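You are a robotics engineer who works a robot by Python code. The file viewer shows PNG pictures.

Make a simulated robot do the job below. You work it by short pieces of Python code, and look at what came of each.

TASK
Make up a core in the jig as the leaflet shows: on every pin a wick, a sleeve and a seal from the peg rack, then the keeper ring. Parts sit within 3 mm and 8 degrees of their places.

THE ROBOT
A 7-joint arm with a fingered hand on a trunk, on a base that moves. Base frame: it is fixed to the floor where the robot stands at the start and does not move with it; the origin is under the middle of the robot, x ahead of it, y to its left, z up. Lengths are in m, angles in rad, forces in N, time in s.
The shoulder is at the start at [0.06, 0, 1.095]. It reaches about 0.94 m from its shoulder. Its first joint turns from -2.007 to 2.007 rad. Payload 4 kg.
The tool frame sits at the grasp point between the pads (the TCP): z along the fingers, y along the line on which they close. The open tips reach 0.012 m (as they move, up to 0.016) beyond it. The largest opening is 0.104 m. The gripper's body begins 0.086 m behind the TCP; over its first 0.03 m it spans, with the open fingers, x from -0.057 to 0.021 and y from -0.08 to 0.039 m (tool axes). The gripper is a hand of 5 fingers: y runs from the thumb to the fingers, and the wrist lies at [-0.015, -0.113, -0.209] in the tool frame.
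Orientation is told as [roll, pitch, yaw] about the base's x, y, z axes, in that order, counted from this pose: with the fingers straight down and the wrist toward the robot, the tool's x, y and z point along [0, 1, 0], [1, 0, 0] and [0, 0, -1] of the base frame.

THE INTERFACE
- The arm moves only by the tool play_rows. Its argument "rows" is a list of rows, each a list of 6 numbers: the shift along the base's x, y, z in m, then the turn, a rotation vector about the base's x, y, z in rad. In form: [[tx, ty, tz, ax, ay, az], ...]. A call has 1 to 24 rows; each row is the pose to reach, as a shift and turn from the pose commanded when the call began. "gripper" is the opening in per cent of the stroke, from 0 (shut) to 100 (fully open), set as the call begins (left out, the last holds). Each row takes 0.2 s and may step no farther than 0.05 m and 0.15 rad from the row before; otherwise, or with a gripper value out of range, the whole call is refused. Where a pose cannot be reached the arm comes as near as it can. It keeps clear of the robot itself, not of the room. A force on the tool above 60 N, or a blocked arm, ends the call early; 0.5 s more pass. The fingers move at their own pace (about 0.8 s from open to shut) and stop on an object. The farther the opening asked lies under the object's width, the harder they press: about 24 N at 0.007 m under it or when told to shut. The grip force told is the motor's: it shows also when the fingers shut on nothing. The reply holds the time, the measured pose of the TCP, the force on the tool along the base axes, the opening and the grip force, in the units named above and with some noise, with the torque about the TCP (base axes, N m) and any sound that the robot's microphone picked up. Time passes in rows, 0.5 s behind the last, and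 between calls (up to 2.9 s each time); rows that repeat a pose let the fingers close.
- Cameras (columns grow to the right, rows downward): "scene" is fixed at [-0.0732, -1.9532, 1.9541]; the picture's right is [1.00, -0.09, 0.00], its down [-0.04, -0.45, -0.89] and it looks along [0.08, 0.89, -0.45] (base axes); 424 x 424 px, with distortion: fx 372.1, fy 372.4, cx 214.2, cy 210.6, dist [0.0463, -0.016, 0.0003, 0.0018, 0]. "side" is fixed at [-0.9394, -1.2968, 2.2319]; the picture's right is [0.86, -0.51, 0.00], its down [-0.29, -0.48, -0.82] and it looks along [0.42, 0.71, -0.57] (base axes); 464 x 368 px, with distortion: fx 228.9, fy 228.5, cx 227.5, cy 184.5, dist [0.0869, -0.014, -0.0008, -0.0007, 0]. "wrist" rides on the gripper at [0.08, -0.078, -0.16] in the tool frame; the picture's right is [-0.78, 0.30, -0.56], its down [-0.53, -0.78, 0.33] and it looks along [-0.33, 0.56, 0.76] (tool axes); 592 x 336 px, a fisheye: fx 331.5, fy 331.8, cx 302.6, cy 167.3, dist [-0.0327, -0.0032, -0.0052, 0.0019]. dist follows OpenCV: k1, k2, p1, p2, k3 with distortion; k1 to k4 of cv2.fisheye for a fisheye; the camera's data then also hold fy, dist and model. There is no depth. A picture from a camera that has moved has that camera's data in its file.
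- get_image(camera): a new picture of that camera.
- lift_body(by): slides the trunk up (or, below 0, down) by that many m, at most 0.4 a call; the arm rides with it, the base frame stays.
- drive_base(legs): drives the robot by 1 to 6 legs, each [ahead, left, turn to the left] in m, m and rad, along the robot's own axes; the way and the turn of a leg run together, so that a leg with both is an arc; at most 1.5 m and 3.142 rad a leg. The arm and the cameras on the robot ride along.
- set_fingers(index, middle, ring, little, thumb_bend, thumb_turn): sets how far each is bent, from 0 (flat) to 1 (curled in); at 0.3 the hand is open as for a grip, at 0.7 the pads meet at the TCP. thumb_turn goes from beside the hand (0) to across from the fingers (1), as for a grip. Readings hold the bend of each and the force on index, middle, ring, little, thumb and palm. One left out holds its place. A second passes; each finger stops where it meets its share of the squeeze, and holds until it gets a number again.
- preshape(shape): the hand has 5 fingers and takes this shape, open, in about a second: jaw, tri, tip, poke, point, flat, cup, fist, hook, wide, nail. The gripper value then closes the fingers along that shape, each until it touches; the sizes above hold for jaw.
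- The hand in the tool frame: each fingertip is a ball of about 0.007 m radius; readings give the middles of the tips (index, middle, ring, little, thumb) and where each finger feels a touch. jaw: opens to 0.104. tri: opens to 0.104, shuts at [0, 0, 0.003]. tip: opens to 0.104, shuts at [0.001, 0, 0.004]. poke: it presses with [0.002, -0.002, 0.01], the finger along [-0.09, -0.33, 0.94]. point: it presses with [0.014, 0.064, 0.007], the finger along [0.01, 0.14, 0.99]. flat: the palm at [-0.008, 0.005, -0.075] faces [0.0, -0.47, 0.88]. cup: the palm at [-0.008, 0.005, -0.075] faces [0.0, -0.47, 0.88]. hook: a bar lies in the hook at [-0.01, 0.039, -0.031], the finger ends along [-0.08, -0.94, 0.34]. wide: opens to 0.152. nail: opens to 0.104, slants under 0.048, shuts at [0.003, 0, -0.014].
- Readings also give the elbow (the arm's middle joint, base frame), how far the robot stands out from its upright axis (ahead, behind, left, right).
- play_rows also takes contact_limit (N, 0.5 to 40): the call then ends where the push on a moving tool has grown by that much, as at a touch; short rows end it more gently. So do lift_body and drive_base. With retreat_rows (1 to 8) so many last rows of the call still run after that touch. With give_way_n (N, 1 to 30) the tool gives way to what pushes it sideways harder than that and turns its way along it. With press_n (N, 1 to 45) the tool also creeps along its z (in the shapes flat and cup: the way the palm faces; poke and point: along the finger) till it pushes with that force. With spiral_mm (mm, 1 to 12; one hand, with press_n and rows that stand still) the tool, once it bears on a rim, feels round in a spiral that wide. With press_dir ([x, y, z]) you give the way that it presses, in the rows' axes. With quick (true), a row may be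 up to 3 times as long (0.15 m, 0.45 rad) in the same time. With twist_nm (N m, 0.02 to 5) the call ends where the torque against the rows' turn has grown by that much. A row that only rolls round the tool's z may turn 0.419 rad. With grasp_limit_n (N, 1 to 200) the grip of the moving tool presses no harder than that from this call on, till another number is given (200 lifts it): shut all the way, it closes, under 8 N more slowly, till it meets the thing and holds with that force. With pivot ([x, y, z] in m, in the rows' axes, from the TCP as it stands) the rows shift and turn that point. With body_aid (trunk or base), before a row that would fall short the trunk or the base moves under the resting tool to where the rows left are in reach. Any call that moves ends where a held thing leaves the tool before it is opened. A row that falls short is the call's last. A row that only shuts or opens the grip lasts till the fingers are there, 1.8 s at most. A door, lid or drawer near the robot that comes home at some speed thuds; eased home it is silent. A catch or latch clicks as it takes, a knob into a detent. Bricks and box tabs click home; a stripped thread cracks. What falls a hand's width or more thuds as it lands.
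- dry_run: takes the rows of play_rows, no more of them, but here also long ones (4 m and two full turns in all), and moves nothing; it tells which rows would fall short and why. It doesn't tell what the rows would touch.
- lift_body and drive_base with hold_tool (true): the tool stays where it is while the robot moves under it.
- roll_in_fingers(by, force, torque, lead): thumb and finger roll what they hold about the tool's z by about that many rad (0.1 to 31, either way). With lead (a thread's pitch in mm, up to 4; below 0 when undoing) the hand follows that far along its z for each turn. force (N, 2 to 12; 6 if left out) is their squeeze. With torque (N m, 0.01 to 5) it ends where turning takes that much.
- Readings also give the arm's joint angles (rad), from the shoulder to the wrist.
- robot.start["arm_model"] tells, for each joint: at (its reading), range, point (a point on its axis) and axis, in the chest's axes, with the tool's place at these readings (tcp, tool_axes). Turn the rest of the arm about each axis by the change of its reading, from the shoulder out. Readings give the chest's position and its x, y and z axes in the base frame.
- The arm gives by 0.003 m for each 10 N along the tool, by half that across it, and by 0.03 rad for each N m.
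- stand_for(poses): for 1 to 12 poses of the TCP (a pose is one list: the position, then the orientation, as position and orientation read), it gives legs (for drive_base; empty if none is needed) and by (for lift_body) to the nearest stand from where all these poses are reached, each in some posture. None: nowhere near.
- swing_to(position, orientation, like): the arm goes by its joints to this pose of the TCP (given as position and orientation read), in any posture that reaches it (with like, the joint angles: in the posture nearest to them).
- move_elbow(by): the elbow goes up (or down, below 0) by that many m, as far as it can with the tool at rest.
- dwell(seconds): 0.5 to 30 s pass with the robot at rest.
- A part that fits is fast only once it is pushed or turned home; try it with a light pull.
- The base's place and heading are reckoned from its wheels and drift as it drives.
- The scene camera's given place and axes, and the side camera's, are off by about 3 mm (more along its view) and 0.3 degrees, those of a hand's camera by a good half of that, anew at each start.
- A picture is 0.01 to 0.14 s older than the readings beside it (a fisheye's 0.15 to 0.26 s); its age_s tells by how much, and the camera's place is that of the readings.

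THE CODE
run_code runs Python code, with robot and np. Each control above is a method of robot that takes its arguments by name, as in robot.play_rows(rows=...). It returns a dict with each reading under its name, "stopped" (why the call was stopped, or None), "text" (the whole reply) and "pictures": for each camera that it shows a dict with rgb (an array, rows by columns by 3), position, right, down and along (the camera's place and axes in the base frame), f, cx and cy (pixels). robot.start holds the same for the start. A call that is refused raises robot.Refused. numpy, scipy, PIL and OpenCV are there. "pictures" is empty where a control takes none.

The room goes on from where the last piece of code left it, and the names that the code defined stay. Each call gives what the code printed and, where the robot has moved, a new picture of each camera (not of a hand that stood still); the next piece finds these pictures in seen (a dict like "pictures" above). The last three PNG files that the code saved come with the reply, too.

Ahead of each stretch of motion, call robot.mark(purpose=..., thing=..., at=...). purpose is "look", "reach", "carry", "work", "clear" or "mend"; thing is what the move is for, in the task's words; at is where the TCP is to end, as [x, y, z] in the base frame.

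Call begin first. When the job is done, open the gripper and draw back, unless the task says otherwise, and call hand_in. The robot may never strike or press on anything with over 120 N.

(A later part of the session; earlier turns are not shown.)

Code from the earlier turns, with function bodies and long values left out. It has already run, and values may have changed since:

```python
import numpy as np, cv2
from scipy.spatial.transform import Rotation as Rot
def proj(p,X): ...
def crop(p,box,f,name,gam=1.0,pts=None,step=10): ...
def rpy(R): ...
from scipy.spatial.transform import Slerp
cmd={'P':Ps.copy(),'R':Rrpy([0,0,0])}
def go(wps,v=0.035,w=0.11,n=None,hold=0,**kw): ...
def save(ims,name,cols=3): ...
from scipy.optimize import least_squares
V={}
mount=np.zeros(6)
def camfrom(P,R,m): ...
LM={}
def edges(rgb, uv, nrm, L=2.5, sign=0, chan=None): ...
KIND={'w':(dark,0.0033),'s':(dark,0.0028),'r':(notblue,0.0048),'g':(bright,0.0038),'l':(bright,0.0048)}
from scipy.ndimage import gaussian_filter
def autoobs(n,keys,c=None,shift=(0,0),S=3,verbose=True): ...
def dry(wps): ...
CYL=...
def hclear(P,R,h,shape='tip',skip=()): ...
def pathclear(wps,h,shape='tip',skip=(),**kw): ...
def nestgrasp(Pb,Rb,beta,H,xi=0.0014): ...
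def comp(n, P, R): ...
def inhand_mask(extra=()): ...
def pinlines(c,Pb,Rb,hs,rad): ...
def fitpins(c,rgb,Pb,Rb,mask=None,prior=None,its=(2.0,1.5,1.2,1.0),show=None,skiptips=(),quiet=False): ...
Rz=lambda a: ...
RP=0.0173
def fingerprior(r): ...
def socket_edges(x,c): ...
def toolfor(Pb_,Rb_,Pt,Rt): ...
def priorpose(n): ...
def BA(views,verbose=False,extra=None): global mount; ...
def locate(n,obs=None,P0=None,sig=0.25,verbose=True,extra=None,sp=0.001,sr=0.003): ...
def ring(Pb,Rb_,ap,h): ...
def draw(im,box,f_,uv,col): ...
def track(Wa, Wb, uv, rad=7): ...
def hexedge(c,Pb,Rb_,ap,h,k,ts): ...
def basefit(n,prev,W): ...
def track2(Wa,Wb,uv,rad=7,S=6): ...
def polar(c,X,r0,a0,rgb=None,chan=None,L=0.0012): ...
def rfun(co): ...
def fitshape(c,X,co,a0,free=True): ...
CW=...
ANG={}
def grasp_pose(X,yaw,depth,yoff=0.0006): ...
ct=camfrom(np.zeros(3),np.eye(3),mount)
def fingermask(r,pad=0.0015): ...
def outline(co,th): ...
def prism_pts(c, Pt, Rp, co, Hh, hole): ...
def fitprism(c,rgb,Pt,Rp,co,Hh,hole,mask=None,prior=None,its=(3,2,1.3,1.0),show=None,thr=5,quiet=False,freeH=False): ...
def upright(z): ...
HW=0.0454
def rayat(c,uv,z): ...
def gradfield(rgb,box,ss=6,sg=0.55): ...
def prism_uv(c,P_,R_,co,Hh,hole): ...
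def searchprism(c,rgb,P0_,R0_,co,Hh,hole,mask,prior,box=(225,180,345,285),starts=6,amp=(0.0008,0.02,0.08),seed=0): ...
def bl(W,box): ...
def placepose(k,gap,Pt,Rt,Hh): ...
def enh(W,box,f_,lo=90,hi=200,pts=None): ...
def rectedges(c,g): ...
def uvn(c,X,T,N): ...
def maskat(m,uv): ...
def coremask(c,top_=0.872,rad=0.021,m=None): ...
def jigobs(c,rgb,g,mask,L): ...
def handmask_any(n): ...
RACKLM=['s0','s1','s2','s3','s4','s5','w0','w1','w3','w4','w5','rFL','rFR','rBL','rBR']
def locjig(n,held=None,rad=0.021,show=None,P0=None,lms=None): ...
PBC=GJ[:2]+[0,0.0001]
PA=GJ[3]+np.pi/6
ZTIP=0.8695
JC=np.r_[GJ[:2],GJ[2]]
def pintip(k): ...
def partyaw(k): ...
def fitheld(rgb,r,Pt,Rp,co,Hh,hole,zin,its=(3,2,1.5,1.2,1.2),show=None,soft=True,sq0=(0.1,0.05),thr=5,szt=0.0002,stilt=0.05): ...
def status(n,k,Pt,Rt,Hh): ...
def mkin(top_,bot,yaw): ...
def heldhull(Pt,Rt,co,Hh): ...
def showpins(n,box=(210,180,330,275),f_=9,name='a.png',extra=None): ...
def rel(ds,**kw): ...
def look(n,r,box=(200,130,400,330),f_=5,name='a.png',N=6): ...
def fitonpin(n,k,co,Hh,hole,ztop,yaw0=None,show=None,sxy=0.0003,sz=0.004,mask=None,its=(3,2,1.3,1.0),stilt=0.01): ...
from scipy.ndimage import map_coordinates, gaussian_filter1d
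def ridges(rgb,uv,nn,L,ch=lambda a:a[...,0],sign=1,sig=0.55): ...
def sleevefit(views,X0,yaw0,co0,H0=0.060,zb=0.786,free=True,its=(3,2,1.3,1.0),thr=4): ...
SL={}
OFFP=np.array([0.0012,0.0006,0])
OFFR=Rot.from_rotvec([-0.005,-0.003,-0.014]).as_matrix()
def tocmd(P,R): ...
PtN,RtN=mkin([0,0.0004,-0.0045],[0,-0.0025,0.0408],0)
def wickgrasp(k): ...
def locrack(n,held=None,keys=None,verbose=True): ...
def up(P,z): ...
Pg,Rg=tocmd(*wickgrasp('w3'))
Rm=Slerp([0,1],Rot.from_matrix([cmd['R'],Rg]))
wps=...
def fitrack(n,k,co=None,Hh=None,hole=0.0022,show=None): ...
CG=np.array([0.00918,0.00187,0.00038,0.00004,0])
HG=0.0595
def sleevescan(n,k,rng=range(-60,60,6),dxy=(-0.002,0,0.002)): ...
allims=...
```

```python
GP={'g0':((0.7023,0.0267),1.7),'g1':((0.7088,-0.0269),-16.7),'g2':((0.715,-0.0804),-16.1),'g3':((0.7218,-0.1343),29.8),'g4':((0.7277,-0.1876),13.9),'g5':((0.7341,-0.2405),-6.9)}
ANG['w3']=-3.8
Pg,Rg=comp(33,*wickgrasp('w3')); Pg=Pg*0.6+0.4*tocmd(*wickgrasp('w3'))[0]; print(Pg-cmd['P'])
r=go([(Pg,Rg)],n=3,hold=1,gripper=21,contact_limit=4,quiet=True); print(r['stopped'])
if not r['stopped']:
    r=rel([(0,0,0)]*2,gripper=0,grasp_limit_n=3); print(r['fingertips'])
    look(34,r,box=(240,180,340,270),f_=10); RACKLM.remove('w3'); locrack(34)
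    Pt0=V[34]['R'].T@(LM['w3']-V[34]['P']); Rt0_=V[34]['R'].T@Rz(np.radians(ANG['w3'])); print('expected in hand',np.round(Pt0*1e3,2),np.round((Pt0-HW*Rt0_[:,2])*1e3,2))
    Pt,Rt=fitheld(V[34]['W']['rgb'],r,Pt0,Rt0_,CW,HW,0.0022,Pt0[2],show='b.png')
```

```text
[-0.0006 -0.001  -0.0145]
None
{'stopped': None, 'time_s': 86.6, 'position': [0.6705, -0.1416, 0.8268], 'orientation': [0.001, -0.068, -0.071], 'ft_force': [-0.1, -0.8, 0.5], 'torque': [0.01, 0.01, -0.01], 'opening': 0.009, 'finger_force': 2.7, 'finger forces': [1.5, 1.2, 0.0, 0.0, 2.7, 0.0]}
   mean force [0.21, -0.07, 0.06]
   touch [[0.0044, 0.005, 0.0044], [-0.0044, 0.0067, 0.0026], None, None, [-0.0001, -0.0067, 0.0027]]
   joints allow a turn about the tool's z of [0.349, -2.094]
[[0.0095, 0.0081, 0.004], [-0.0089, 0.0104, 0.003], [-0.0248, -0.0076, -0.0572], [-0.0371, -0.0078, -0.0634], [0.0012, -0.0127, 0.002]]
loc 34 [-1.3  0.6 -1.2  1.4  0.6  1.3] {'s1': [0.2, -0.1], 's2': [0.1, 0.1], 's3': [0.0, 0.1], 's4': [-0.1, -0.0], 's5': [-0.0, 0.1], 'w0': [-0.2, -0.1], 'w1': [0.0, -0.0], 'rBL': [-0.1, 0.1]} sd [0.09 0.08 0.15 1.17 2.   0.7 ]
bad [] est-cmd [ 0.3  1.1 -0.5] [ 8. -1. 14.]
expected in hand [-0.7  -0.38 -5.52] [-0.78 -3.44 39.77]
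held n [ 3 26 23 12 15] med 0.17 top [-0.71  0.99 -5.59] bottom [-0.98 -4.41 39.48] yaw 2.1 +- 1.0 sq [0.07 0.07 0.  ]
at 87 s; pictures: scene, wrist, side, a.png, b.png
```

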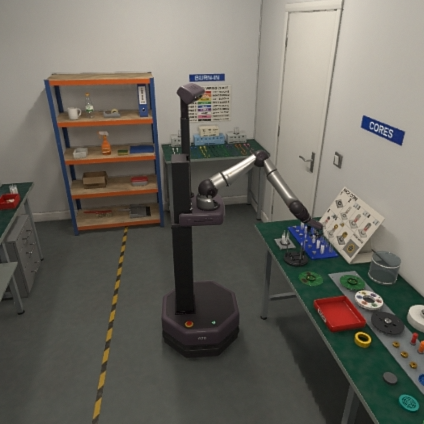

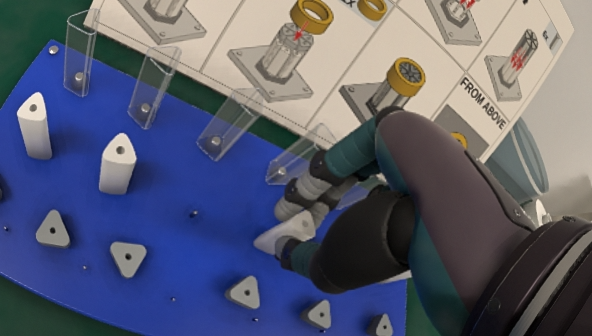

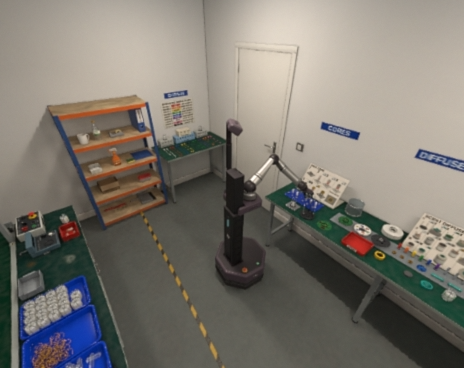

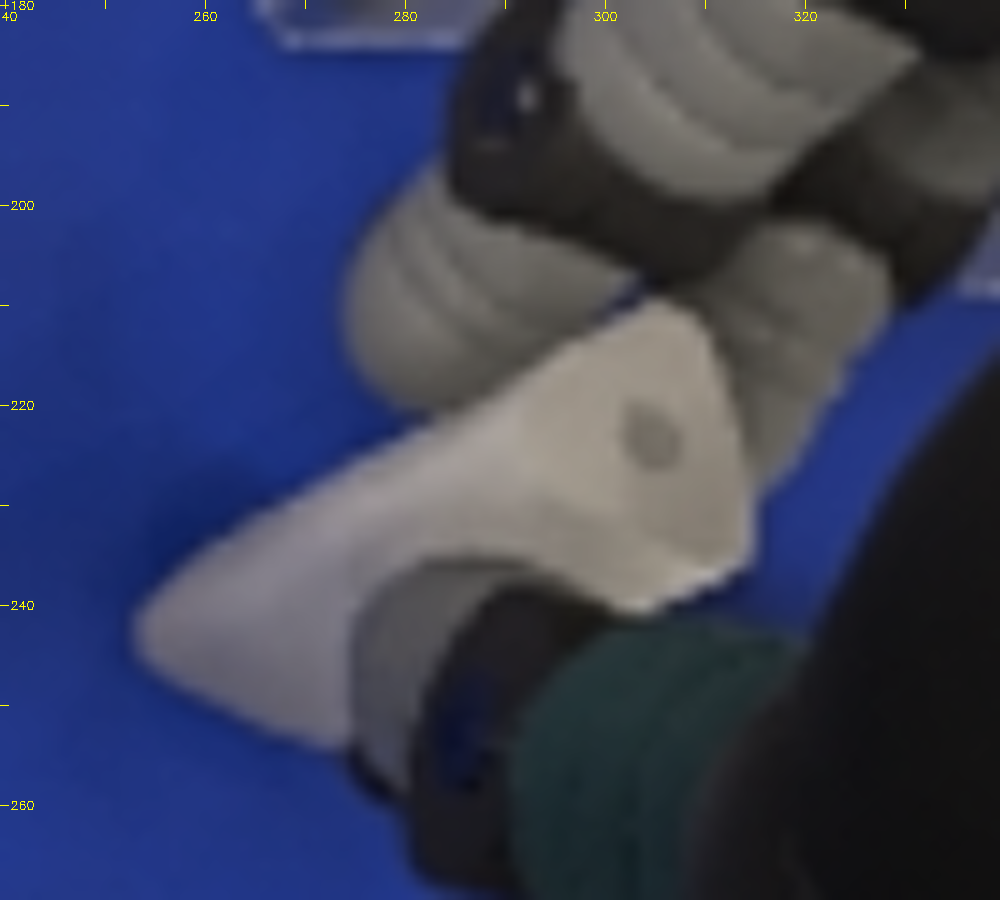

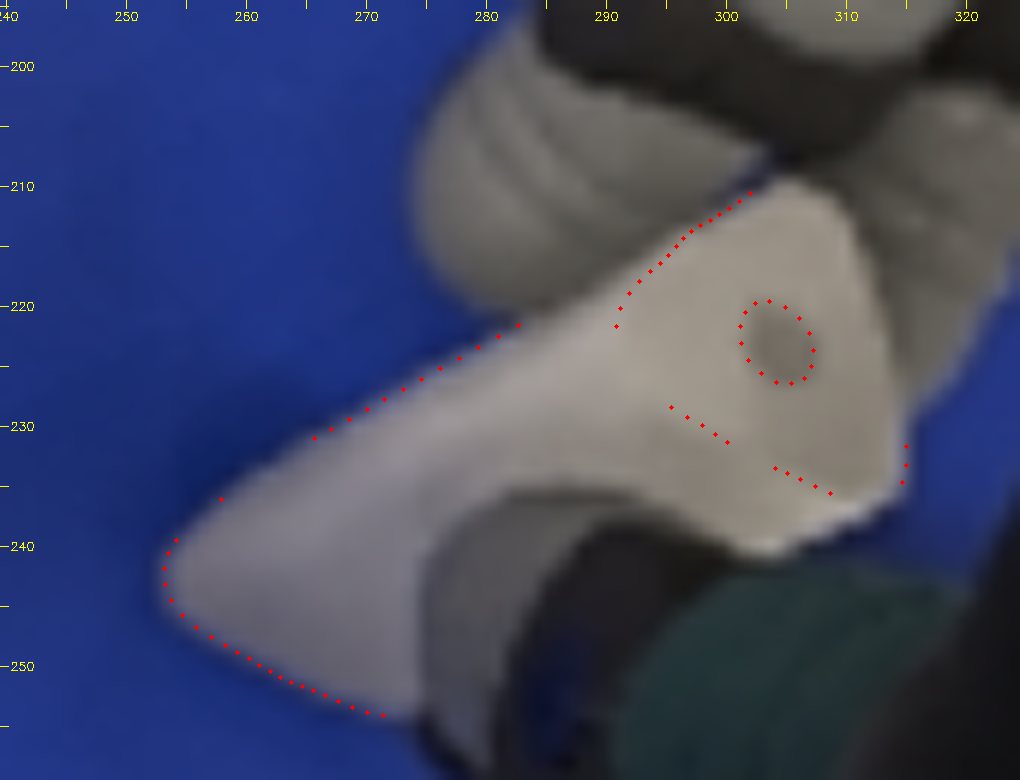

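```python
CYL.pop('w3',None)
def carry(k,Pt,Rt,Hh,gap=0.006,zsafe=0.012,lift=0.028,v=0.03,**kw):
    Pp,Rp=tocmd(*placepose(k,gap,Pt,Rt,Hh)); Pc,Rc=cmd['P'].copy(),cmd['R'].copy(); sl=Slerp([0,1],Rot.from_matrix([Rc,Rp])); dv=Pp-Pc; dv[2]=0
    zt=Pp[2]+zsafe
    wps=[(up(Pc,lift),Rc),(np.r_[(Pc+0.15*dv)[:2],Pc[2]+0.7*(zt-Pc[2])],sl(0.15).as_matrix()),(np.r_[(Pc+0.45*dv)[:2],zt],sl(0.55).as_matrix()),(np.r_[(Pc+0.9*dv)[:2],zt],Rp),(Pp,Rp)]
    return wps
PtG,RtG=mkin([-0.0006,0.0007,-0.0055],[-0.0008,-0.0038,0.0397],2)
wps=carry(4,PtG,RtG,HW); print(pathclear(wps,0.012,'tri'))
if dry(wps):
    robot.mark(purpose='carry',thing='wick',at=[float(x) for x in wps[-1][0]])
    r=go(wps[:1],n=3,quiet=True,contact_limit=None) if False else None
    r=go(wps,v=0.022,hold=2); look(35,r)
    locjig(35,held=heldhull(PtG,RtG,CW,HW),rad=0.026)
    Pt,Rt=fitheld(V[35]['W']['rgb'],r,PtG,RtG,CW,HW,0.0022,-0.0055,show='b.png'); status(35,4,Pt,Rt,HW)
```

```text
(8.7, 'g3', 'f2', 0, 40)
every row is in reach
{'stopped': None, 'time_s': 89.6, 'position': [0.5023, -0.1506, 0.9142], 'orientation': [0.004, -0.107, -0.438], 'ft_force': [0.6, -0.5, -0.5], 'torque': [0.0, 0.0, -0.01], 'opening': 0.0063, 'finger_force': 2.8, 'finger forces': [1.3, 1.3, 0.0, 0.0, 2.8, 0.0]}
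   mean force [-0.81, -0.37, -0.05]
   touch [[0.0046, 0.004, 0.0049], [-0.0031, 0.0049, 0.0032], None, None, [0.0004, -0.0055, 0.0029]]
   joints allow a turn about the tool's z of [3.665, -5.934]
locjig 35 n [13 21 21  5  0  2  3  1  0  0] lm 12 med 0.15 d [ 0.5  0.2  0.7 -0.2  2.5 -0.2] est-cmd [-0.2 -0.6 -0.2] [ 1. -0. 13.]
held n [ 1 31 26 10  6] med 0.16 top [ 0.81 -0.61 -5.53] bottom [ 0.39 -1.93 39.85] yaw 2.3 +- 1.0 sq [ 0.28  0.13 -0.31]
bottom-tip [3.34 0.14 5.8 ] tilt [-0.065  0.038] yaw err 0.2
at 90 s; pictures: scene, wrist, side, a.png, b.png
```

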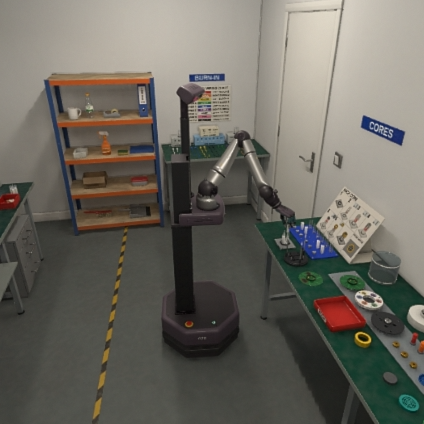

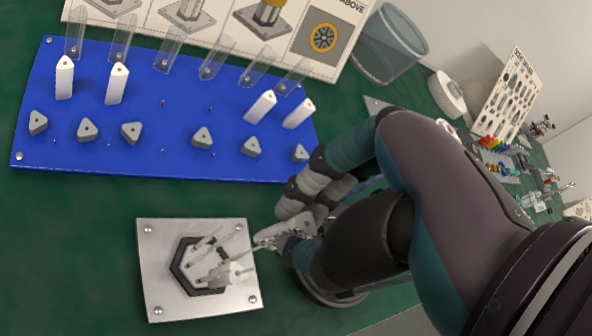

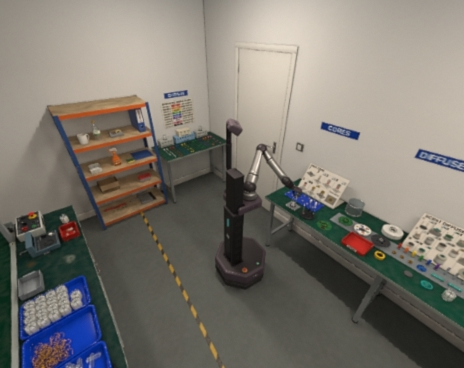

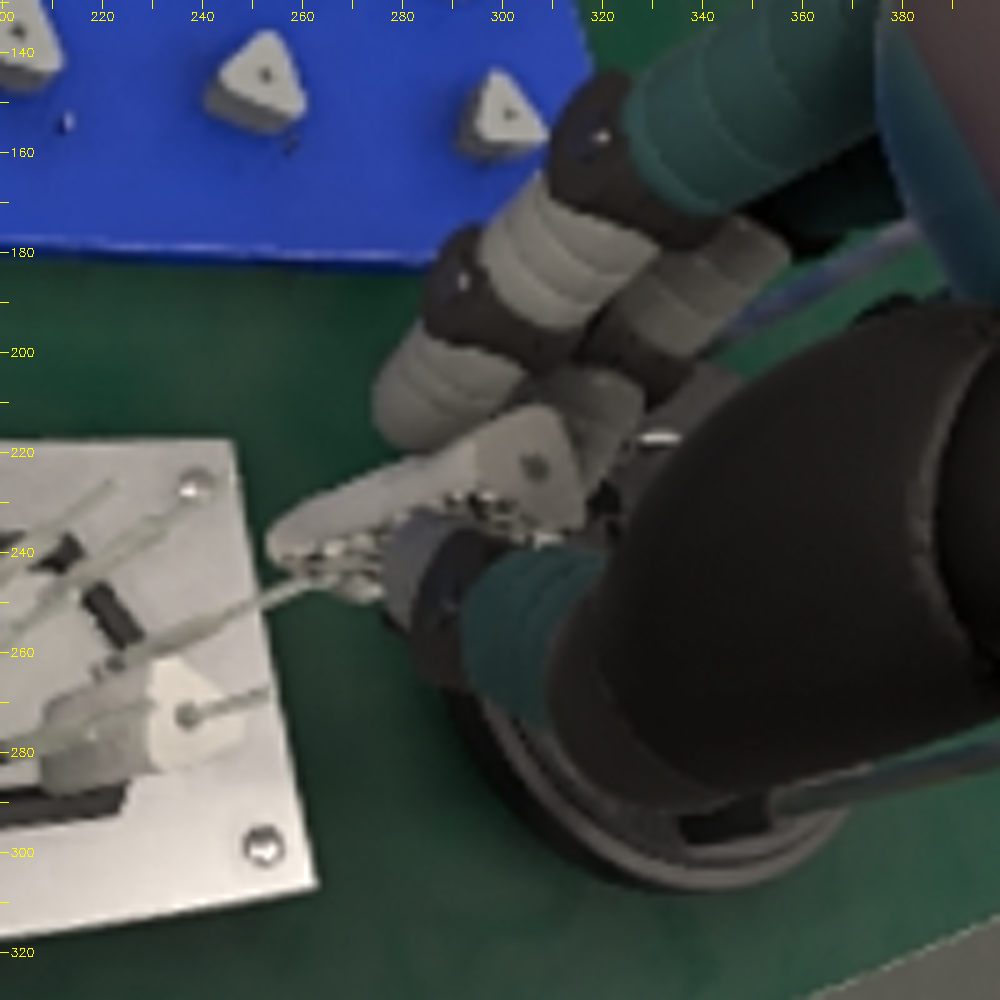

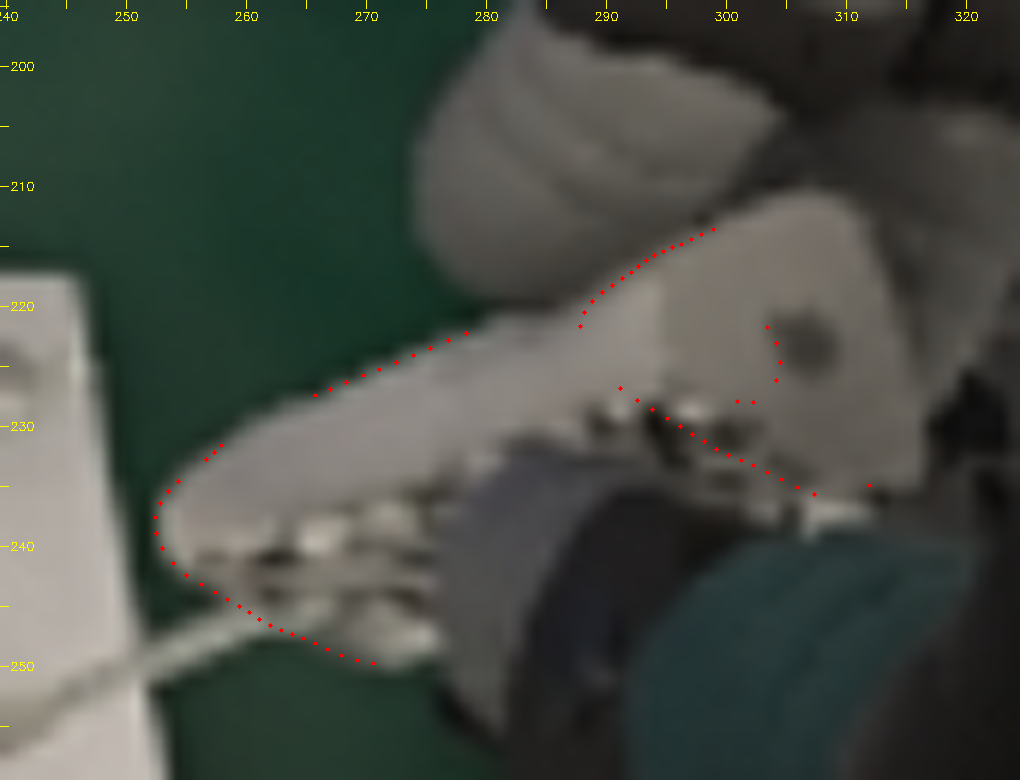

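```python
q=robot.get_image(camera='wrist'); print(q.keys()); print(q.get('text'))
print(r['fingertips'])
for n in (26,27,28,29,30,31,34,35):
    rr=V[n]['r']; print(n,rr['opening'],np.round(np.array(rr['fingertips'])[[0,1,4]]*1e3,1).tolist(),[np.round(np.array(rr['touch'][i])*1e3,1).tolist() for i in(0,1,4)])
ims=[crop(V[n]['W']['rgb'],(245,200,325,260),6,None) for n in(21,26,27,28,30,31,34,35)]
save(ims,'a.png',cols=3)
```

```text
dict_keys(['stopped', 'text', 'taken', 'pictures'])
taken
[[0.0092, 0.0069, 0.0037], [-0.0083, 0.0093, 0.0026], [-0.0254, -0.0054, -0.0607], [-0.0357, -0.0062, -0.0655], [0.0006, -0.012, 0.0034]]
26 0.0057 [[9.1, 7.2, 4.0], [-9.5, 7.9, 3.9], [-0.1, -10.8, 2.2]] [[4.1, 3.3, 4.3], [-4.3, 5.4, 4.2], [0.5, -5.0, 3.2]]
27 0.0059 [[9.1, 7.2, 4.0], [-9.5, 7.9, 3.9], [-0.1, -10.8, 2.2]] [[3.6, 3.9, 3.5], [-4.7, 5.2, 4.0], [1.4, -5.2, 3.3]]
28 0.0056 [[7.8, 6.1, 3.9], [-8.1, 8.4, 3.2], [-1.5, -11.8, 2.0]] [[4.7, 4.2, 3.8], [-5.1, 4.2, 2.5], [0.3, -5.5, 2.9]]
29 0.0045 [[8.8, 7.2, 4.1], [-8.9, 8.0, 3.7], [-0.4, -10.9, 2.7]] [[4.3, 3.4, 4.1], [-5.0, 5.4, 3.2], [0.2, -5.9, 3.1]]
30 0.0041 [[8.8, 7.2, 4.1], [-8.2, 8.1, 3.6], [-0.4, -10.9, 2.7]] [[4.2, 4.4, 4.3], [-3.7, 3.7, 3.1], [0.1, -4.6, 2.6]]
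31 0.005 [[8.8, 7.2, 4.1], [-8.1, 7.7, 3.1], [-0.1, -11.6, 1.7]] [[3.8, 4.4, 4.1], [-3.5, 5.0, 2.2], [-0.1, -4.8, 3.3]]
34 0.009 [[9.5, 8.1, 4.0], [-8.9, 10.4, 3.0], [1.2, -12.7, 2.0]] [[4.4, 5.0, 4.4], [-4.4, 6.7, 2.6], [-0.1, -6.7, 2.7]]
35 0.0063 [[9.2, 6.9, 3.7], [-8.3, 9.3, 2.6], [0.6, -12.0, 3.4]] [[4.6, 4.0, 4.9], [-3.1, 4.9, 3.2], [0.4, -5.5, 2.9]]
at 90 s; pictures: a.png
```

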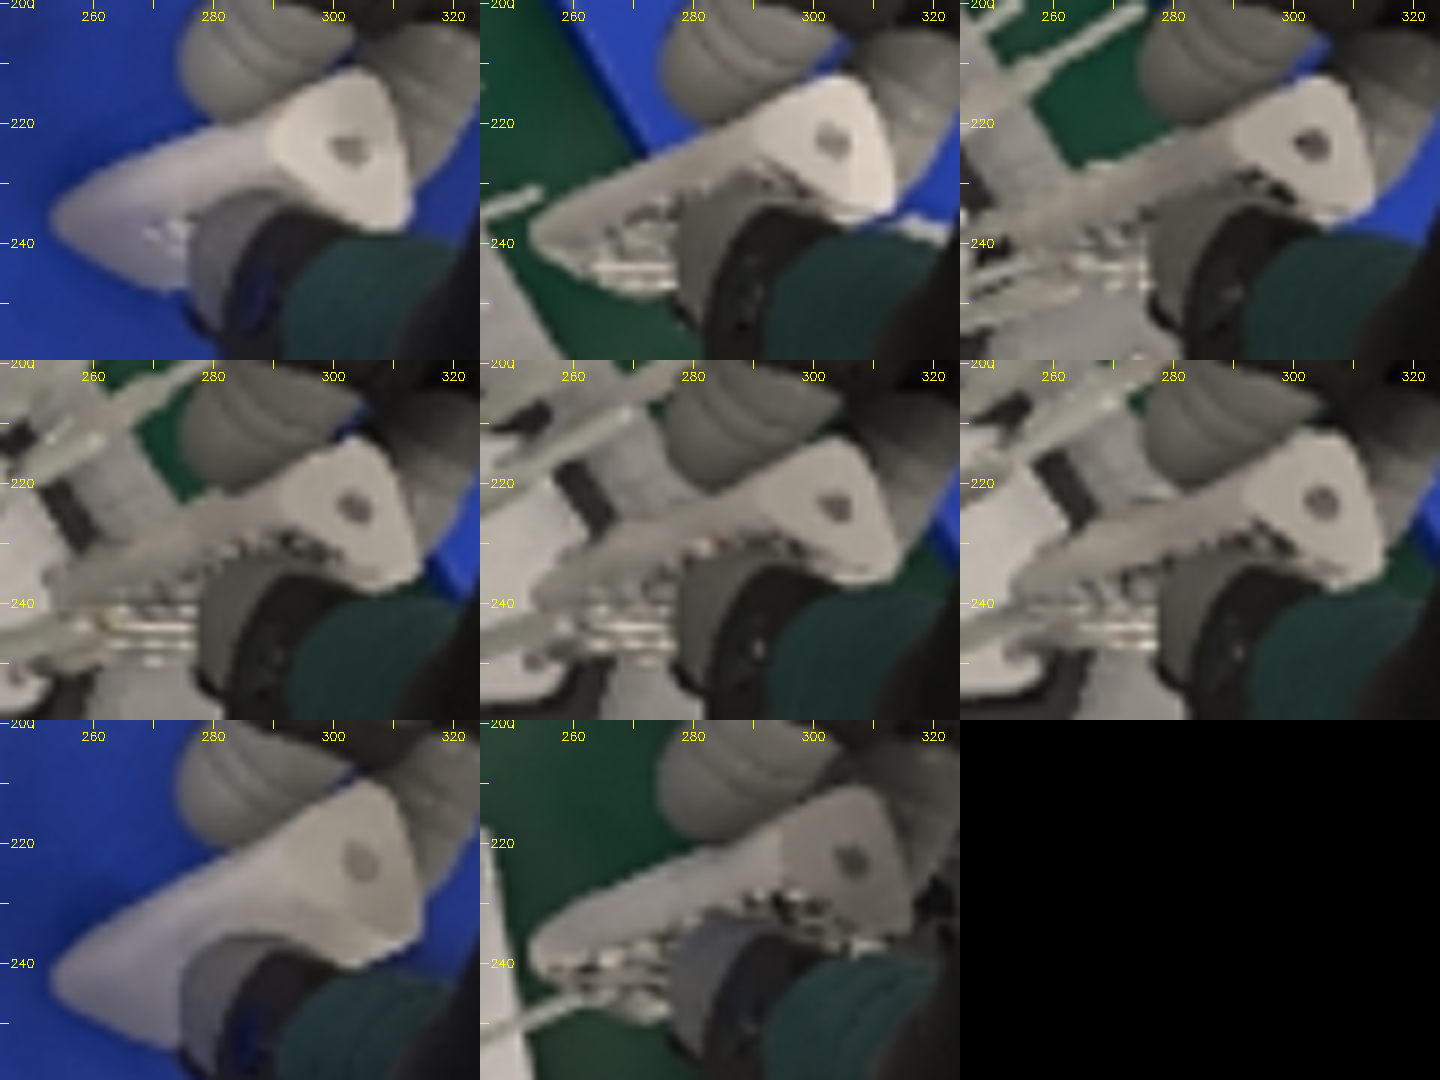

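```python
def fitheld2(rgb,r,co,Hh,hole,xy=(-0.0004,0.0007),sxy=0.0003,bot=(0.0003,-0.002),show=None,sq0=(0.2,0.08),z0=None,thr=5):
    # start: dark bore on the top face
    if z0 is None:
        g=rgb[...,0].astype(float); d=gaussian_filter(g,3.5)-gaussian_filter(g,1.5); sub=d[217:230,298:313]; i=np.unravel_index(sub.argmax(),sub.shape); uv=np.array([298+i[1],217+i[0]],float)
        zs=np.arange(-0.012,0,0.0001); z0=zs[np.linalg.norm(proj(ct,np.c_[0*zs+xy[0],0*zs+xy[1],zs])-uv,axis=1).argmin()]
    Pt,Rp=mkin([xy[0],xy[1],z0],[bot[0],bot[1],z0+Hh],2)
    mask=fingermask(r,0.0006); x=np.r_[np.zeros(6),sq0,0]
    def pose(x): return Pt+x[:3],Rot.from_rotvec(x[3:6]).as_matrix()@Rp
    def pts(x,p,K):
        P_,R_=pose(x); h=-p[:,2]/Hh; rad=np.c_[p[:,:2],0*h]@R_.T; ax=P_+np.outer(p[:,2],R_[:,2]); sq=x[6]*(1-h)+x[7]*h
        rad[:,1]*=1-np.where(K==4,x[8]+sq,sq); return ax+rad
    for Ls in (3.5,2.5,2,1.5,1.2,1.2):
        P_,R_=pose(x); p,t,n3,K=prism_pts(ct,P_,R_,co,Hh,hole); uv,nn=uvn(ct,pts(x,p,K),t@R_.T,n3@R_.T)
        e,st=edges(rgb,uv,nn,Ls,0); mv=maskat(mask,uv+nn*0.5); ok=(st>np.where(K==4,3,thr))&(mv!=1)&~((mv==2)&(K!=4)&(K!=1))
        ok&=~((K==1)&((n3@R_.T)[:,1]<-0.6))
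        wt=np.clip(st/20,0.4,1)*np.where(K==1,0.7,1)
        def f(x):
            P_,R_=pose(x); r_=(((proj(ct,pts(x,p,K))-e)*nn).sum(1)*wt)[ok]/0.3
            return np.r_[r_,(P_[:2]-xy)/sxy*2,R_[0,2]/0.05,R_[1,2]/0.08,(x[6]-sq0[0])/0.1,(x[7]-sq0[1])/0.05,x[8]/0.1]
        so=least_squares(f,x,x_scale=[1e-3]*3+[.02]*3+[.05]*3,loss='soft_l1'); x=so.x
    P_,R_=pose(x); sd=np.sqrt(np.diag(np.linalg.inv(so.jac.T@so.jac))); b=P_-Hh*R_[:,2]
    print('held n',np.bincount(K[ok],minlength=5),'med',round(np.median(np.abs(so.fun))*.3,2),'top',np.round(P_*1e3,2),'bottom',np.round(b*1e3,2),'uv',np.round(proj(ct,b)[0],1),'yaw',round(np.degrees(np.arctan2(R_[0,0],R_[1,0])),1),'+-',round(np.degrees(sd[5]),1),'sq',np.round(x[6:],2))
    if show: crop(rgb,(240,195,325,260),12,show,pts=proj(ct,pts(x,p,K))[ok],step=5)
    return P_,R_
for n in(21,26,34): fitheld2(V[n]['W']['rgb'],V[n]['r'],CW,HW,0.0022,bot=(0,-0.004) if n==34 else (0.0003,-0.002))
Pt,Rt=fitheld2(V[35]['W']['rgb'],V[35]['r'],CW,HW,0.0022,show='b.png'); status(35,4,Pt,Rt,HW)
print(proj(V[35]['c'],pintip(4)))
fitonpin(35,3,CW,HW,0.0022,0.8433,yaw0=partyaw(3)-16)
showpins(35,box=(190,215,300,300),f_=9)
```

```text
held n [ 2 18 28  8 15] med 0.13 top [-0.47  0.37 -4.58] bottom [ 0.18 -0.14 40.81] uv [265.1 236.9] yaw 0.3 +- 1.0 sq [0.06 0.14 0.25]
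held n [ 2 17 27 13 15] med 0.19 top [-0.21  0.82 -5.33] bottom [ 0.45 -2.67 39.93] uv [264.1 239.7] yaw 3.6 +- 1.7 sq [ 0.31  0.28 -0.06]
held n [ 3 17 23 13 15] med 0.18 top [-0.27  0.72 -6.21] bottom [-0.71 -4.64 38.86] uv [265.2 242.8] yaw 2.4 +- 1.1 sq [ 0.15  0.07 -0.06]
held n [ 4 18 28  9 15] med 0.2 top [-0.42  0.63 -8.12] bottom [ 1.73 -3.33 37.06] uv [264.2 239.1] yaw 2.8 +- 1.1 sq [0.19 0.15 0.08]
bottom-tip [2.39 2.06 8.44] tilt [-0.036 -0.038] yaw err 0.8
[[261.1105 245.414 ]]
n [31 21 15 41 15] med px 0.15 bias [ 0.04 -0.11] H 45.4 sd [ 0.12  0.3   0.68  3.11  2.91 14.14]
pin 3 top z 0.8421 dxy [0.56 0.11] yaw err -12.9 tilt [-0.019 -0.016]
at 90 s; pictures: b.png, a.png
```

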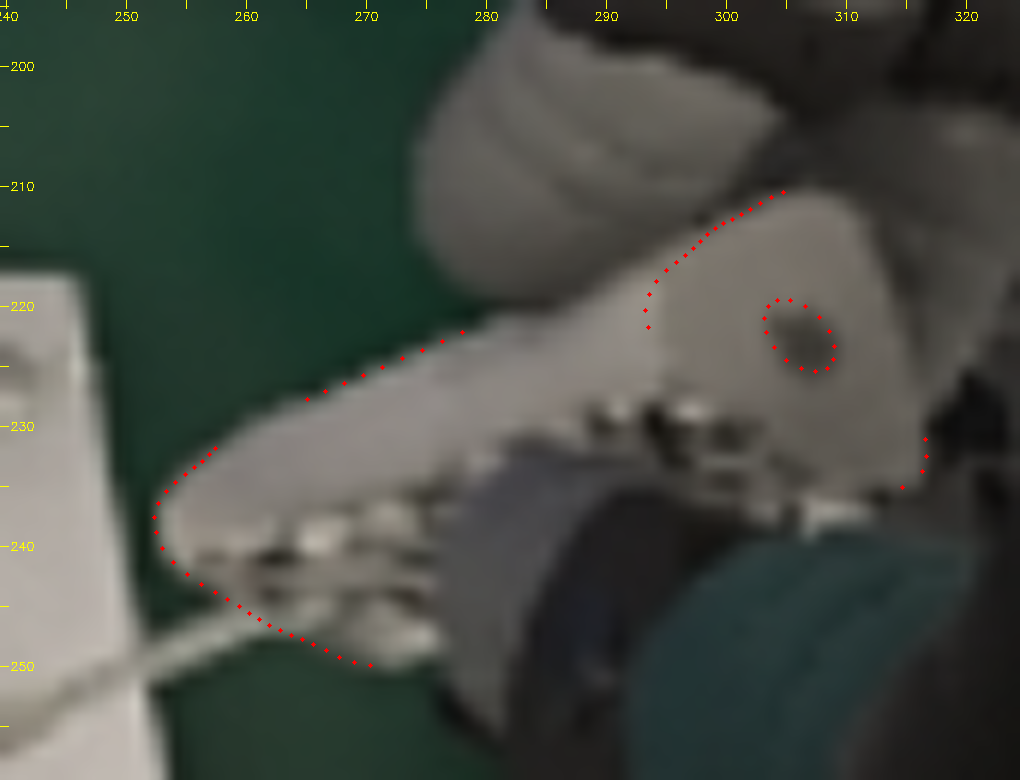

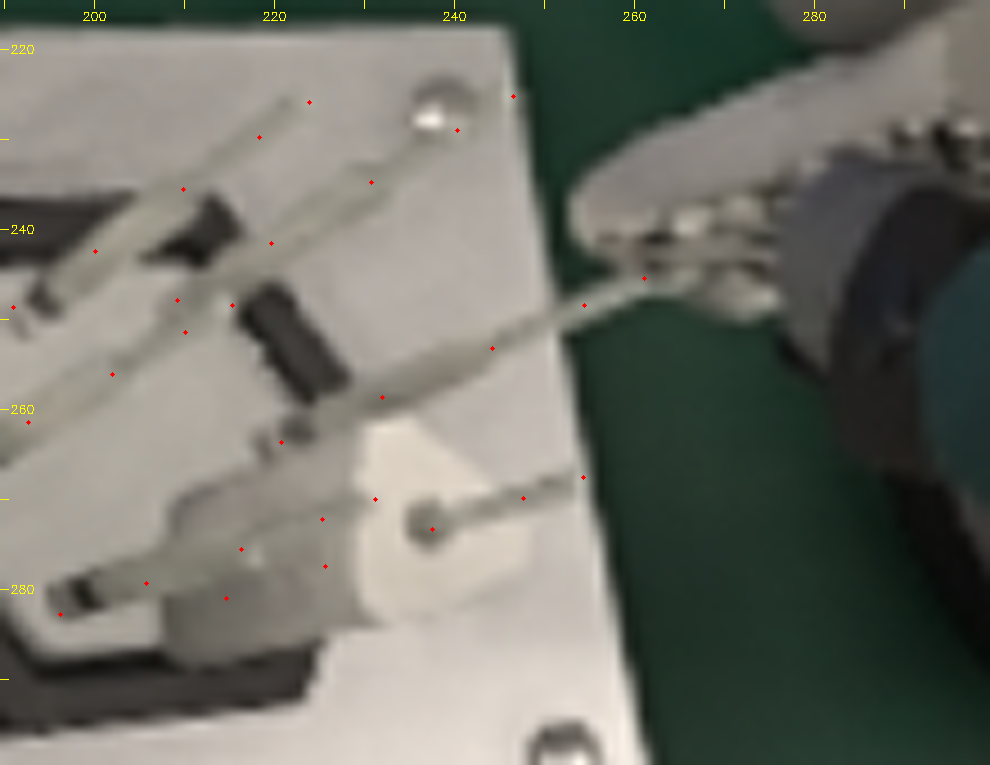

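```python
def pinobs(n,ks=range(6),zs=np.arange(0.003,0.024,0.002),L=1.8,held=None):
    c=V[n]['c']; rgb=V[n]['W']['rgb']; m=fingermask(V[n]['r'],0.002)
    if held is not None: cv2.fillConvexPoly(m,cv2.convexHull(np.round(held).astype(np.int32)),1); m=cv2.dilate(m,np.ones((5,5),np.uint8))
    out=[]
    for k in ks:
        X=pintip(k)-np.outer(zs,[0,0,1]); uv=proj(c,X); t=uv[0]-uv[-1]; t/=np.linalg.norm(t); nn=np.tile([-t[1],t[0]],(len(zs),1))
        g=rgb.astype(float); sam=lambda o,ch:map_coordinates(g[...,ch],[(uv+o*nn)[:,1],(uv+o*nn)[:,0]],order=1)
        l,r_,mid=sam(-4,2),sam(4,2),sam(0,2); l0,r0=sam(-4,0),sam(4,0)
        e1,s1=ridges(rgb,uv,nn,L,ch=lambda a:a[...,0],sign=1,sig=1.1); e2,s2=ridges(rgb,uv,nn,L,ch=lambda a:a[...,2],sign=-1,sig=1.1)
        for i in range(len(zs)):
            if maskat(m,uv[i:i+1])[0]: continue
            if l0[i]<70 and r0[i]<70 and s1[i]>8: out.append((k,zs[i],e1[i],nn[i],1.0))
            elif abs(l[i]-r_[i])<12 and l[i]>140 and s2[i]>3: out.append((k,zs[i],e2[i],nn[i],0.6))
    return out
OB={n:pinobs(n,held=None if n==32 else heldhull(*( (Pt,Rt) if n==35 else mkin([-0.0004,0.0008,-0.0051],[0.0002,-0.0024,0.0402],0)),CW,HW)) for n in(22,25,26,27,28,29,30,31,32,35)}
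for n,ob in OB.items():
    print(n,{k:(round(float(np.mean([(e-proj(V[n]['c'],pintip(k)-[0,0,z])[0])@nn for k_,z,e,nn,w_ in ob if k_==k])),2),sum(o[0]==k for o in ob)) for k in sorted({o[0] for o in ob})})
def pf(x):
    o=[]
    for n,ob in OB.items():
        for k,z,e,nn,w_ in ob:
            X=np.r_[PBC+x[:2]+(RP+x[3])*np.array([np.cos(PA+x[2]+k*np.pi/3),np.sin(PA+x[2]+k*np.pi/3)]),ZTIP-z]; o.append(w_*((proj(V[n]['c'],X)[0]-e)@nn)/0.3*(2 if n==35 else 1))
    return np.array(o)
so=least_squares(pf,np.zeros(4),x_scale=[1e-3,1e-3,.02,1e-3],loss='soft_l1'); print(so.x*[1e3,1e3,57.3,1e3],np.median(np.abs(so.fun))*.3,PBC,JC)
```

```text
22 {0: (0.26, 11), 2: (0.17, 3)}
25 {1: (-0.03, 3), 2: (-0.87, 3)}
26 {0: (0.17, 9), 2: (-0.12, 11), 5: (0.24, 7)}
27 {0: (0.37, 7), 1: (0.02, 4), 2: (-1.23, 3)}
28 {1: (0.03, 7)}
29 {1: (0.12, 8)}
30 {1: (0.11, 8)}
31 {1: (0.06, 8)}
32 {0: (0.44, 5), 1: (0.14, 7), 2: (0.3, 1), 3: (-0.05, 4), 4: (0.5, 6), 5: (0.35, 11)}
35 {0: (-0.64, 9), 1: (-0.4, 5), 2: (-0.87, 3), 3: (-0.16, 10), 4: (-0.08, 4), 5: (-0.68, 4)}
[ 0.4031 -0.1416 -0.4854  0.1446] 0.1198260775051113 [ 0.5004 -0.1337] [ 0.5004 -0.1338  0.7876]
at 90 s; pictures: none, as the robot has not moved
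```

```python
PBC=PBC+np.array([0.0003,-0.0001]); PA=PA-np.radians(0.35); RP=RP+0.0001
Pp,Rp=comp(35,*placepose(4,0.003,Pt,Rt,HW)); print(Pp-cmd['P'])
r=go([(Pp,Rp)],n=3,hold=2,quiet=True); look(36,r,name=None)
locjig(36,held=heldhull(Pt,Rt,CW,HW),rad=0.026)
Pt,Rt=fitheld2(V[36]['W']['rgb'],r,CW,HW,0.0022,bot=(0.0015,-0.003),show='b.png'); status(36,4,Pt,Rt,HW)
showpins(36,box=(190,205,300,290),f_=9)
```

```text
[-0.0008 -0.0009 -0.0054]
locjig 36 n [15 21 21  4  0  3  3  1  0  0] lm 13 med 0.14 d [-1.4 -0.  -0.   5.2  1.6  3. ] est-cmd [-0.   0.4 -0.1] [ 6. -1. 19.]
held n [ 2 18 28  9 15] med 0.17 top [-0.77  0.55 -8.03] bottom [ 1.63 -3.17 37.16] uv [264.3 238.9] yaw 2.1 +- 1.3 sq [0.14 0.14 0.14]
bottom-tip [0.3  1.01 3.09] tilt [-0.007 -0.007] yaw err -0.4
at 91 s; pictures: scene, wrist, side, b.png, a.png
```

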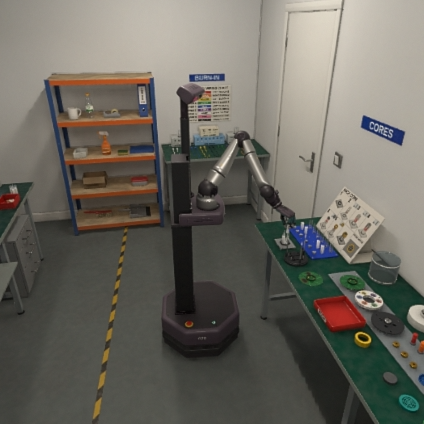

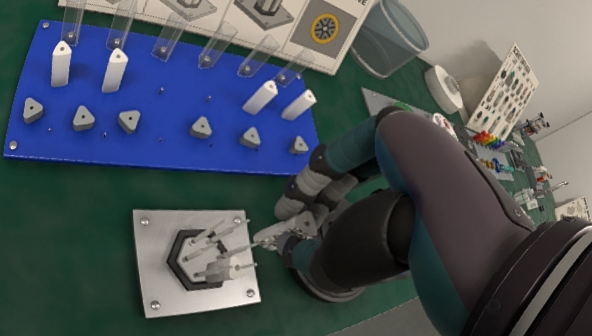

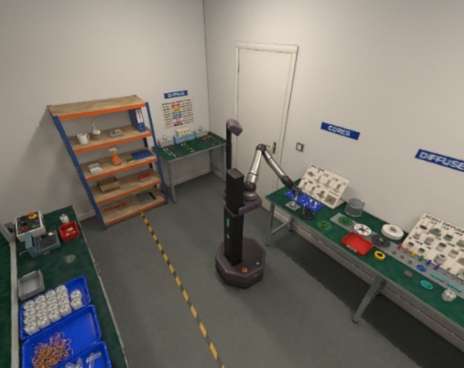

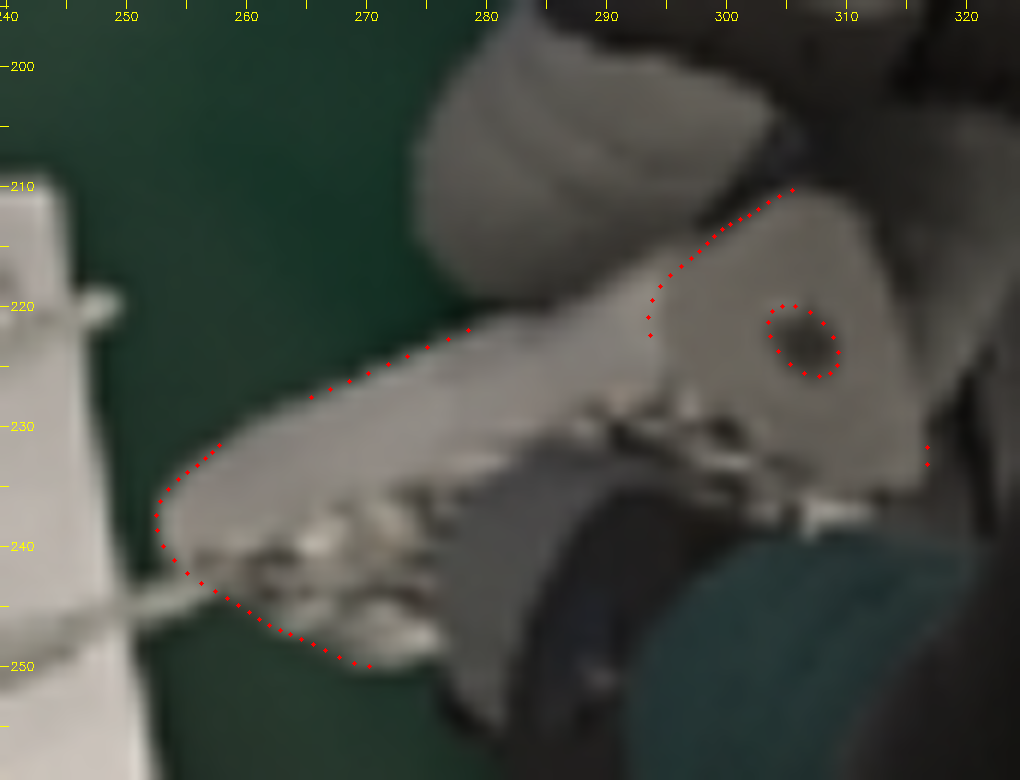

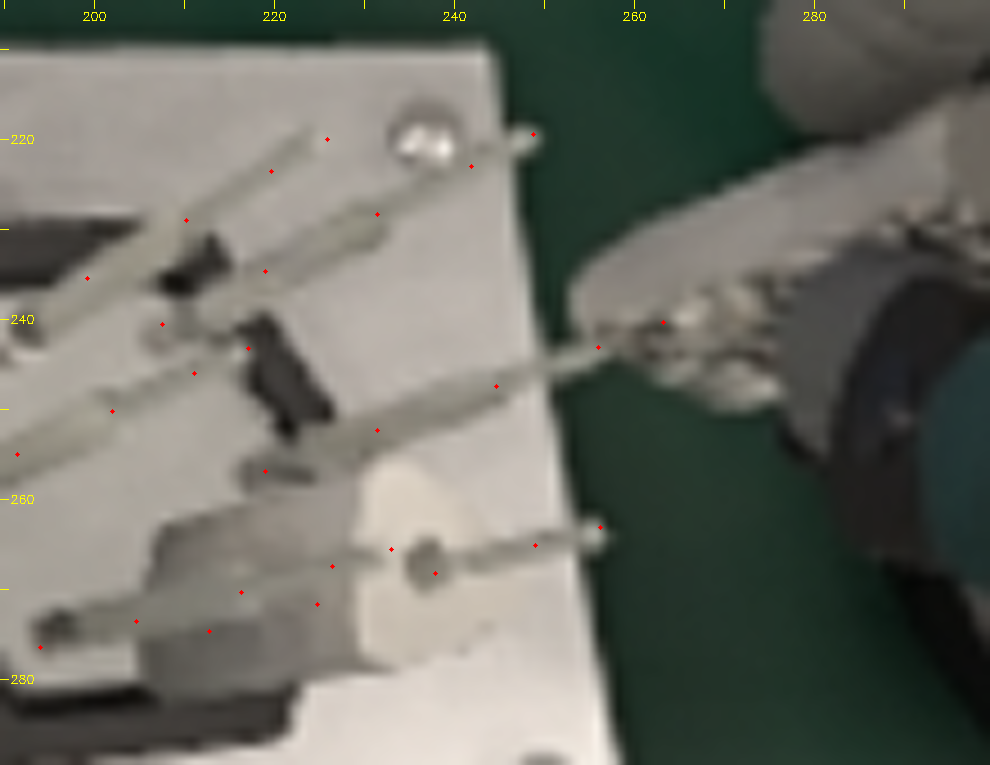

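```python
def thread(dx,dy,gap,depth=15,cl=2.0):
    z=[gap*0.3,gap*0.7,gap+1,gap+3.5,gap+7,gap+11,gap+depth,gap+depth]
    return rel([(dx,dy,-z_) for z_ in z],contact_limit=cl,quiet=True)
r=thread(-0.3,-1.1,3.1); print(r['stopped'],r['position'],r['ft_force']); look(37,r,name=None)
locjig(37,held=heldhull(Pt,Rt,CW,HW),rad=0.026); status(37,4,Pt,Rt,HW)
Pt2,Rt2=fitheld2(V[37]['W']['rgb'],r,CW,HW,0.0022,bot=(0.0015,-0.003),show='b.png'); status(37,4,Pt2,Rt2,HW)
```

```text
None [0.5035, -0.151, 0.8918] [-0.3, 0.2, -0.9]
locjig 37 n [14 21 21  4  0  2  3  1  0  0] lm 13 med 0.15 d [-1.1  0.2  0.7 -0.5  0.7  0.8] est-cmd [-0.6  0.4  0.3] [ 0. -1. 16.]
bottom-tip [ -0.52  -0.29 -14.62] tilt [-0.008 -0.002] yaw err -0.5
held n [ 3 18 27  9 15] med 0.18 top [-0.52  0.6  -8.23] bottom [ 1.72 -3.04 36.97] uv [264.4 238.7] yaw 1.5 +- 1.4 sq [0.18 0.12 0.03]
bottom-tip [ -0.38  -0.25 -14.42] tilt [-0.008  0.002] yaw err -1.1
at 93 s; pictures: scene, wrist, side, b.png
```

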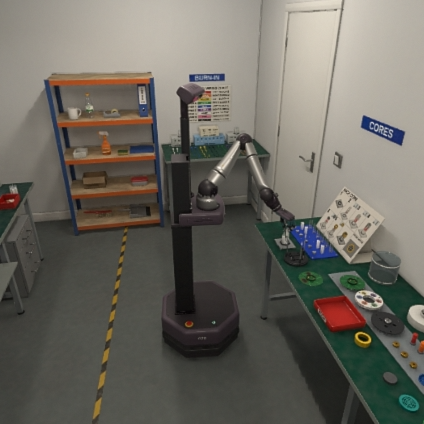

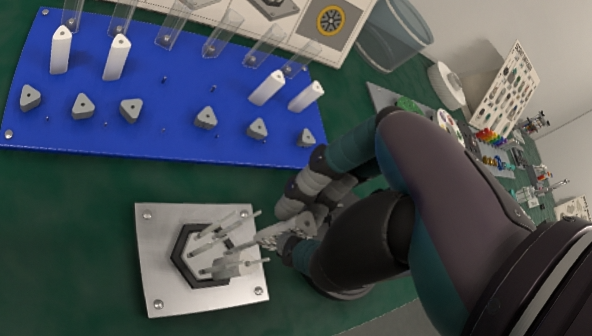

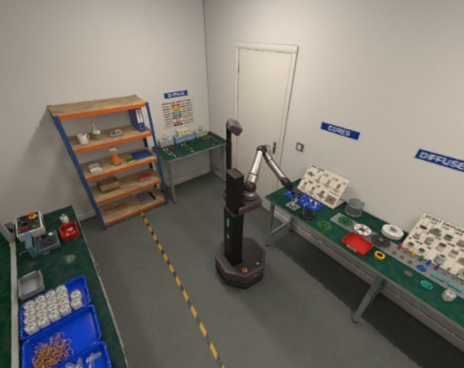

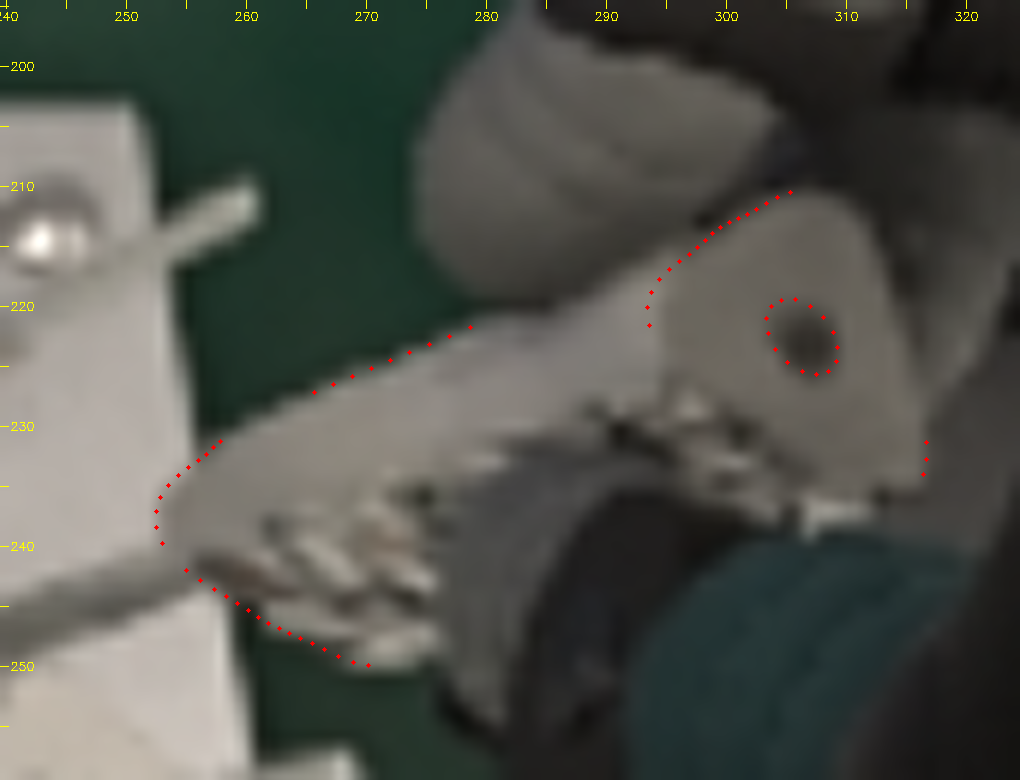

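```python
robot.mark(purpose='clear',thing='wick',at=[float(x) for x in cmd['P']])
r=rel([(0,0,0)]*2,gripper=10); print(r['fingertips'],[l for l in r['text'].split('\n') if 'sound' in l or 'heard' in l])
look(38,r,box=(190,180,330,300),f_=8); locjig(38,rad=0.026)
_=fitonpin(38,4,CW,HW,0.0022,0.843,show=((200,210,290,290),11,'b.png'))
_=fitonpin(38,3,CW,HW,0.0022,0.843,yaw0=partyaw(3)-14)
```

```text
{'stopped': None, 'time_s': 93.6, 'position': [0.5036, -0.1511, 0.8917], 'orientation': [-0.047, -0.089, -0.45], 'ft_force': [0.2, -0.2, 0.6], 'torque': [0.0, 0.0, -0.01], 'opening': 0.0098, 'finger_force': 0.1, 'finger forces': [0.1, 0.1, 0.1, 0.0, 0.0, 0.0]}
   mean force [-0.12, 0.05, 0.07]
   joints allow a turn about the tool's z of [3.491, -6.109]
[[0.009, 0.009, 0.0039], [-0.0088, 0.0109, 0.0041], [-0.0254, -0.0054, -0.0607], [-0.0357, -0.0062, -0.0655], [0.0004, -0.0135, 0.0032]] []
locjig 38 n [15 21 21  4  0  3  3  1  0  0] lm 13 med 0.13 d [-1.4  0.2 -0.1 -1.6  0.5  0.6] est-cmd [-0.7  0.4 -0.5] [-1. -2. 16.]
n [ 7  6 10 15  6] med px 0.15 bias [-0.02  0.15] H 45.4 sd [ 0.15  0.29  0.57  6.29  5.18 29.48]
pin 4 top z 0.841 dxy [0.19 0.08] yaw err -21.0 tilt [ 0.007 -0.001]
n [31 20 16 38 15] med px 0.16 bias [ 0.11 -0.29] H 45.4 sd [ 0.14  0.46  0.86  3.22  3.03 13.6 ]
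pin 3 top z 0.8422 dxy [0.3  0.33] yaw err -15.3 tilt [-0.023 -0.013]
at 94 s; pictures: scene, wrist, side, a.png, b.png
```

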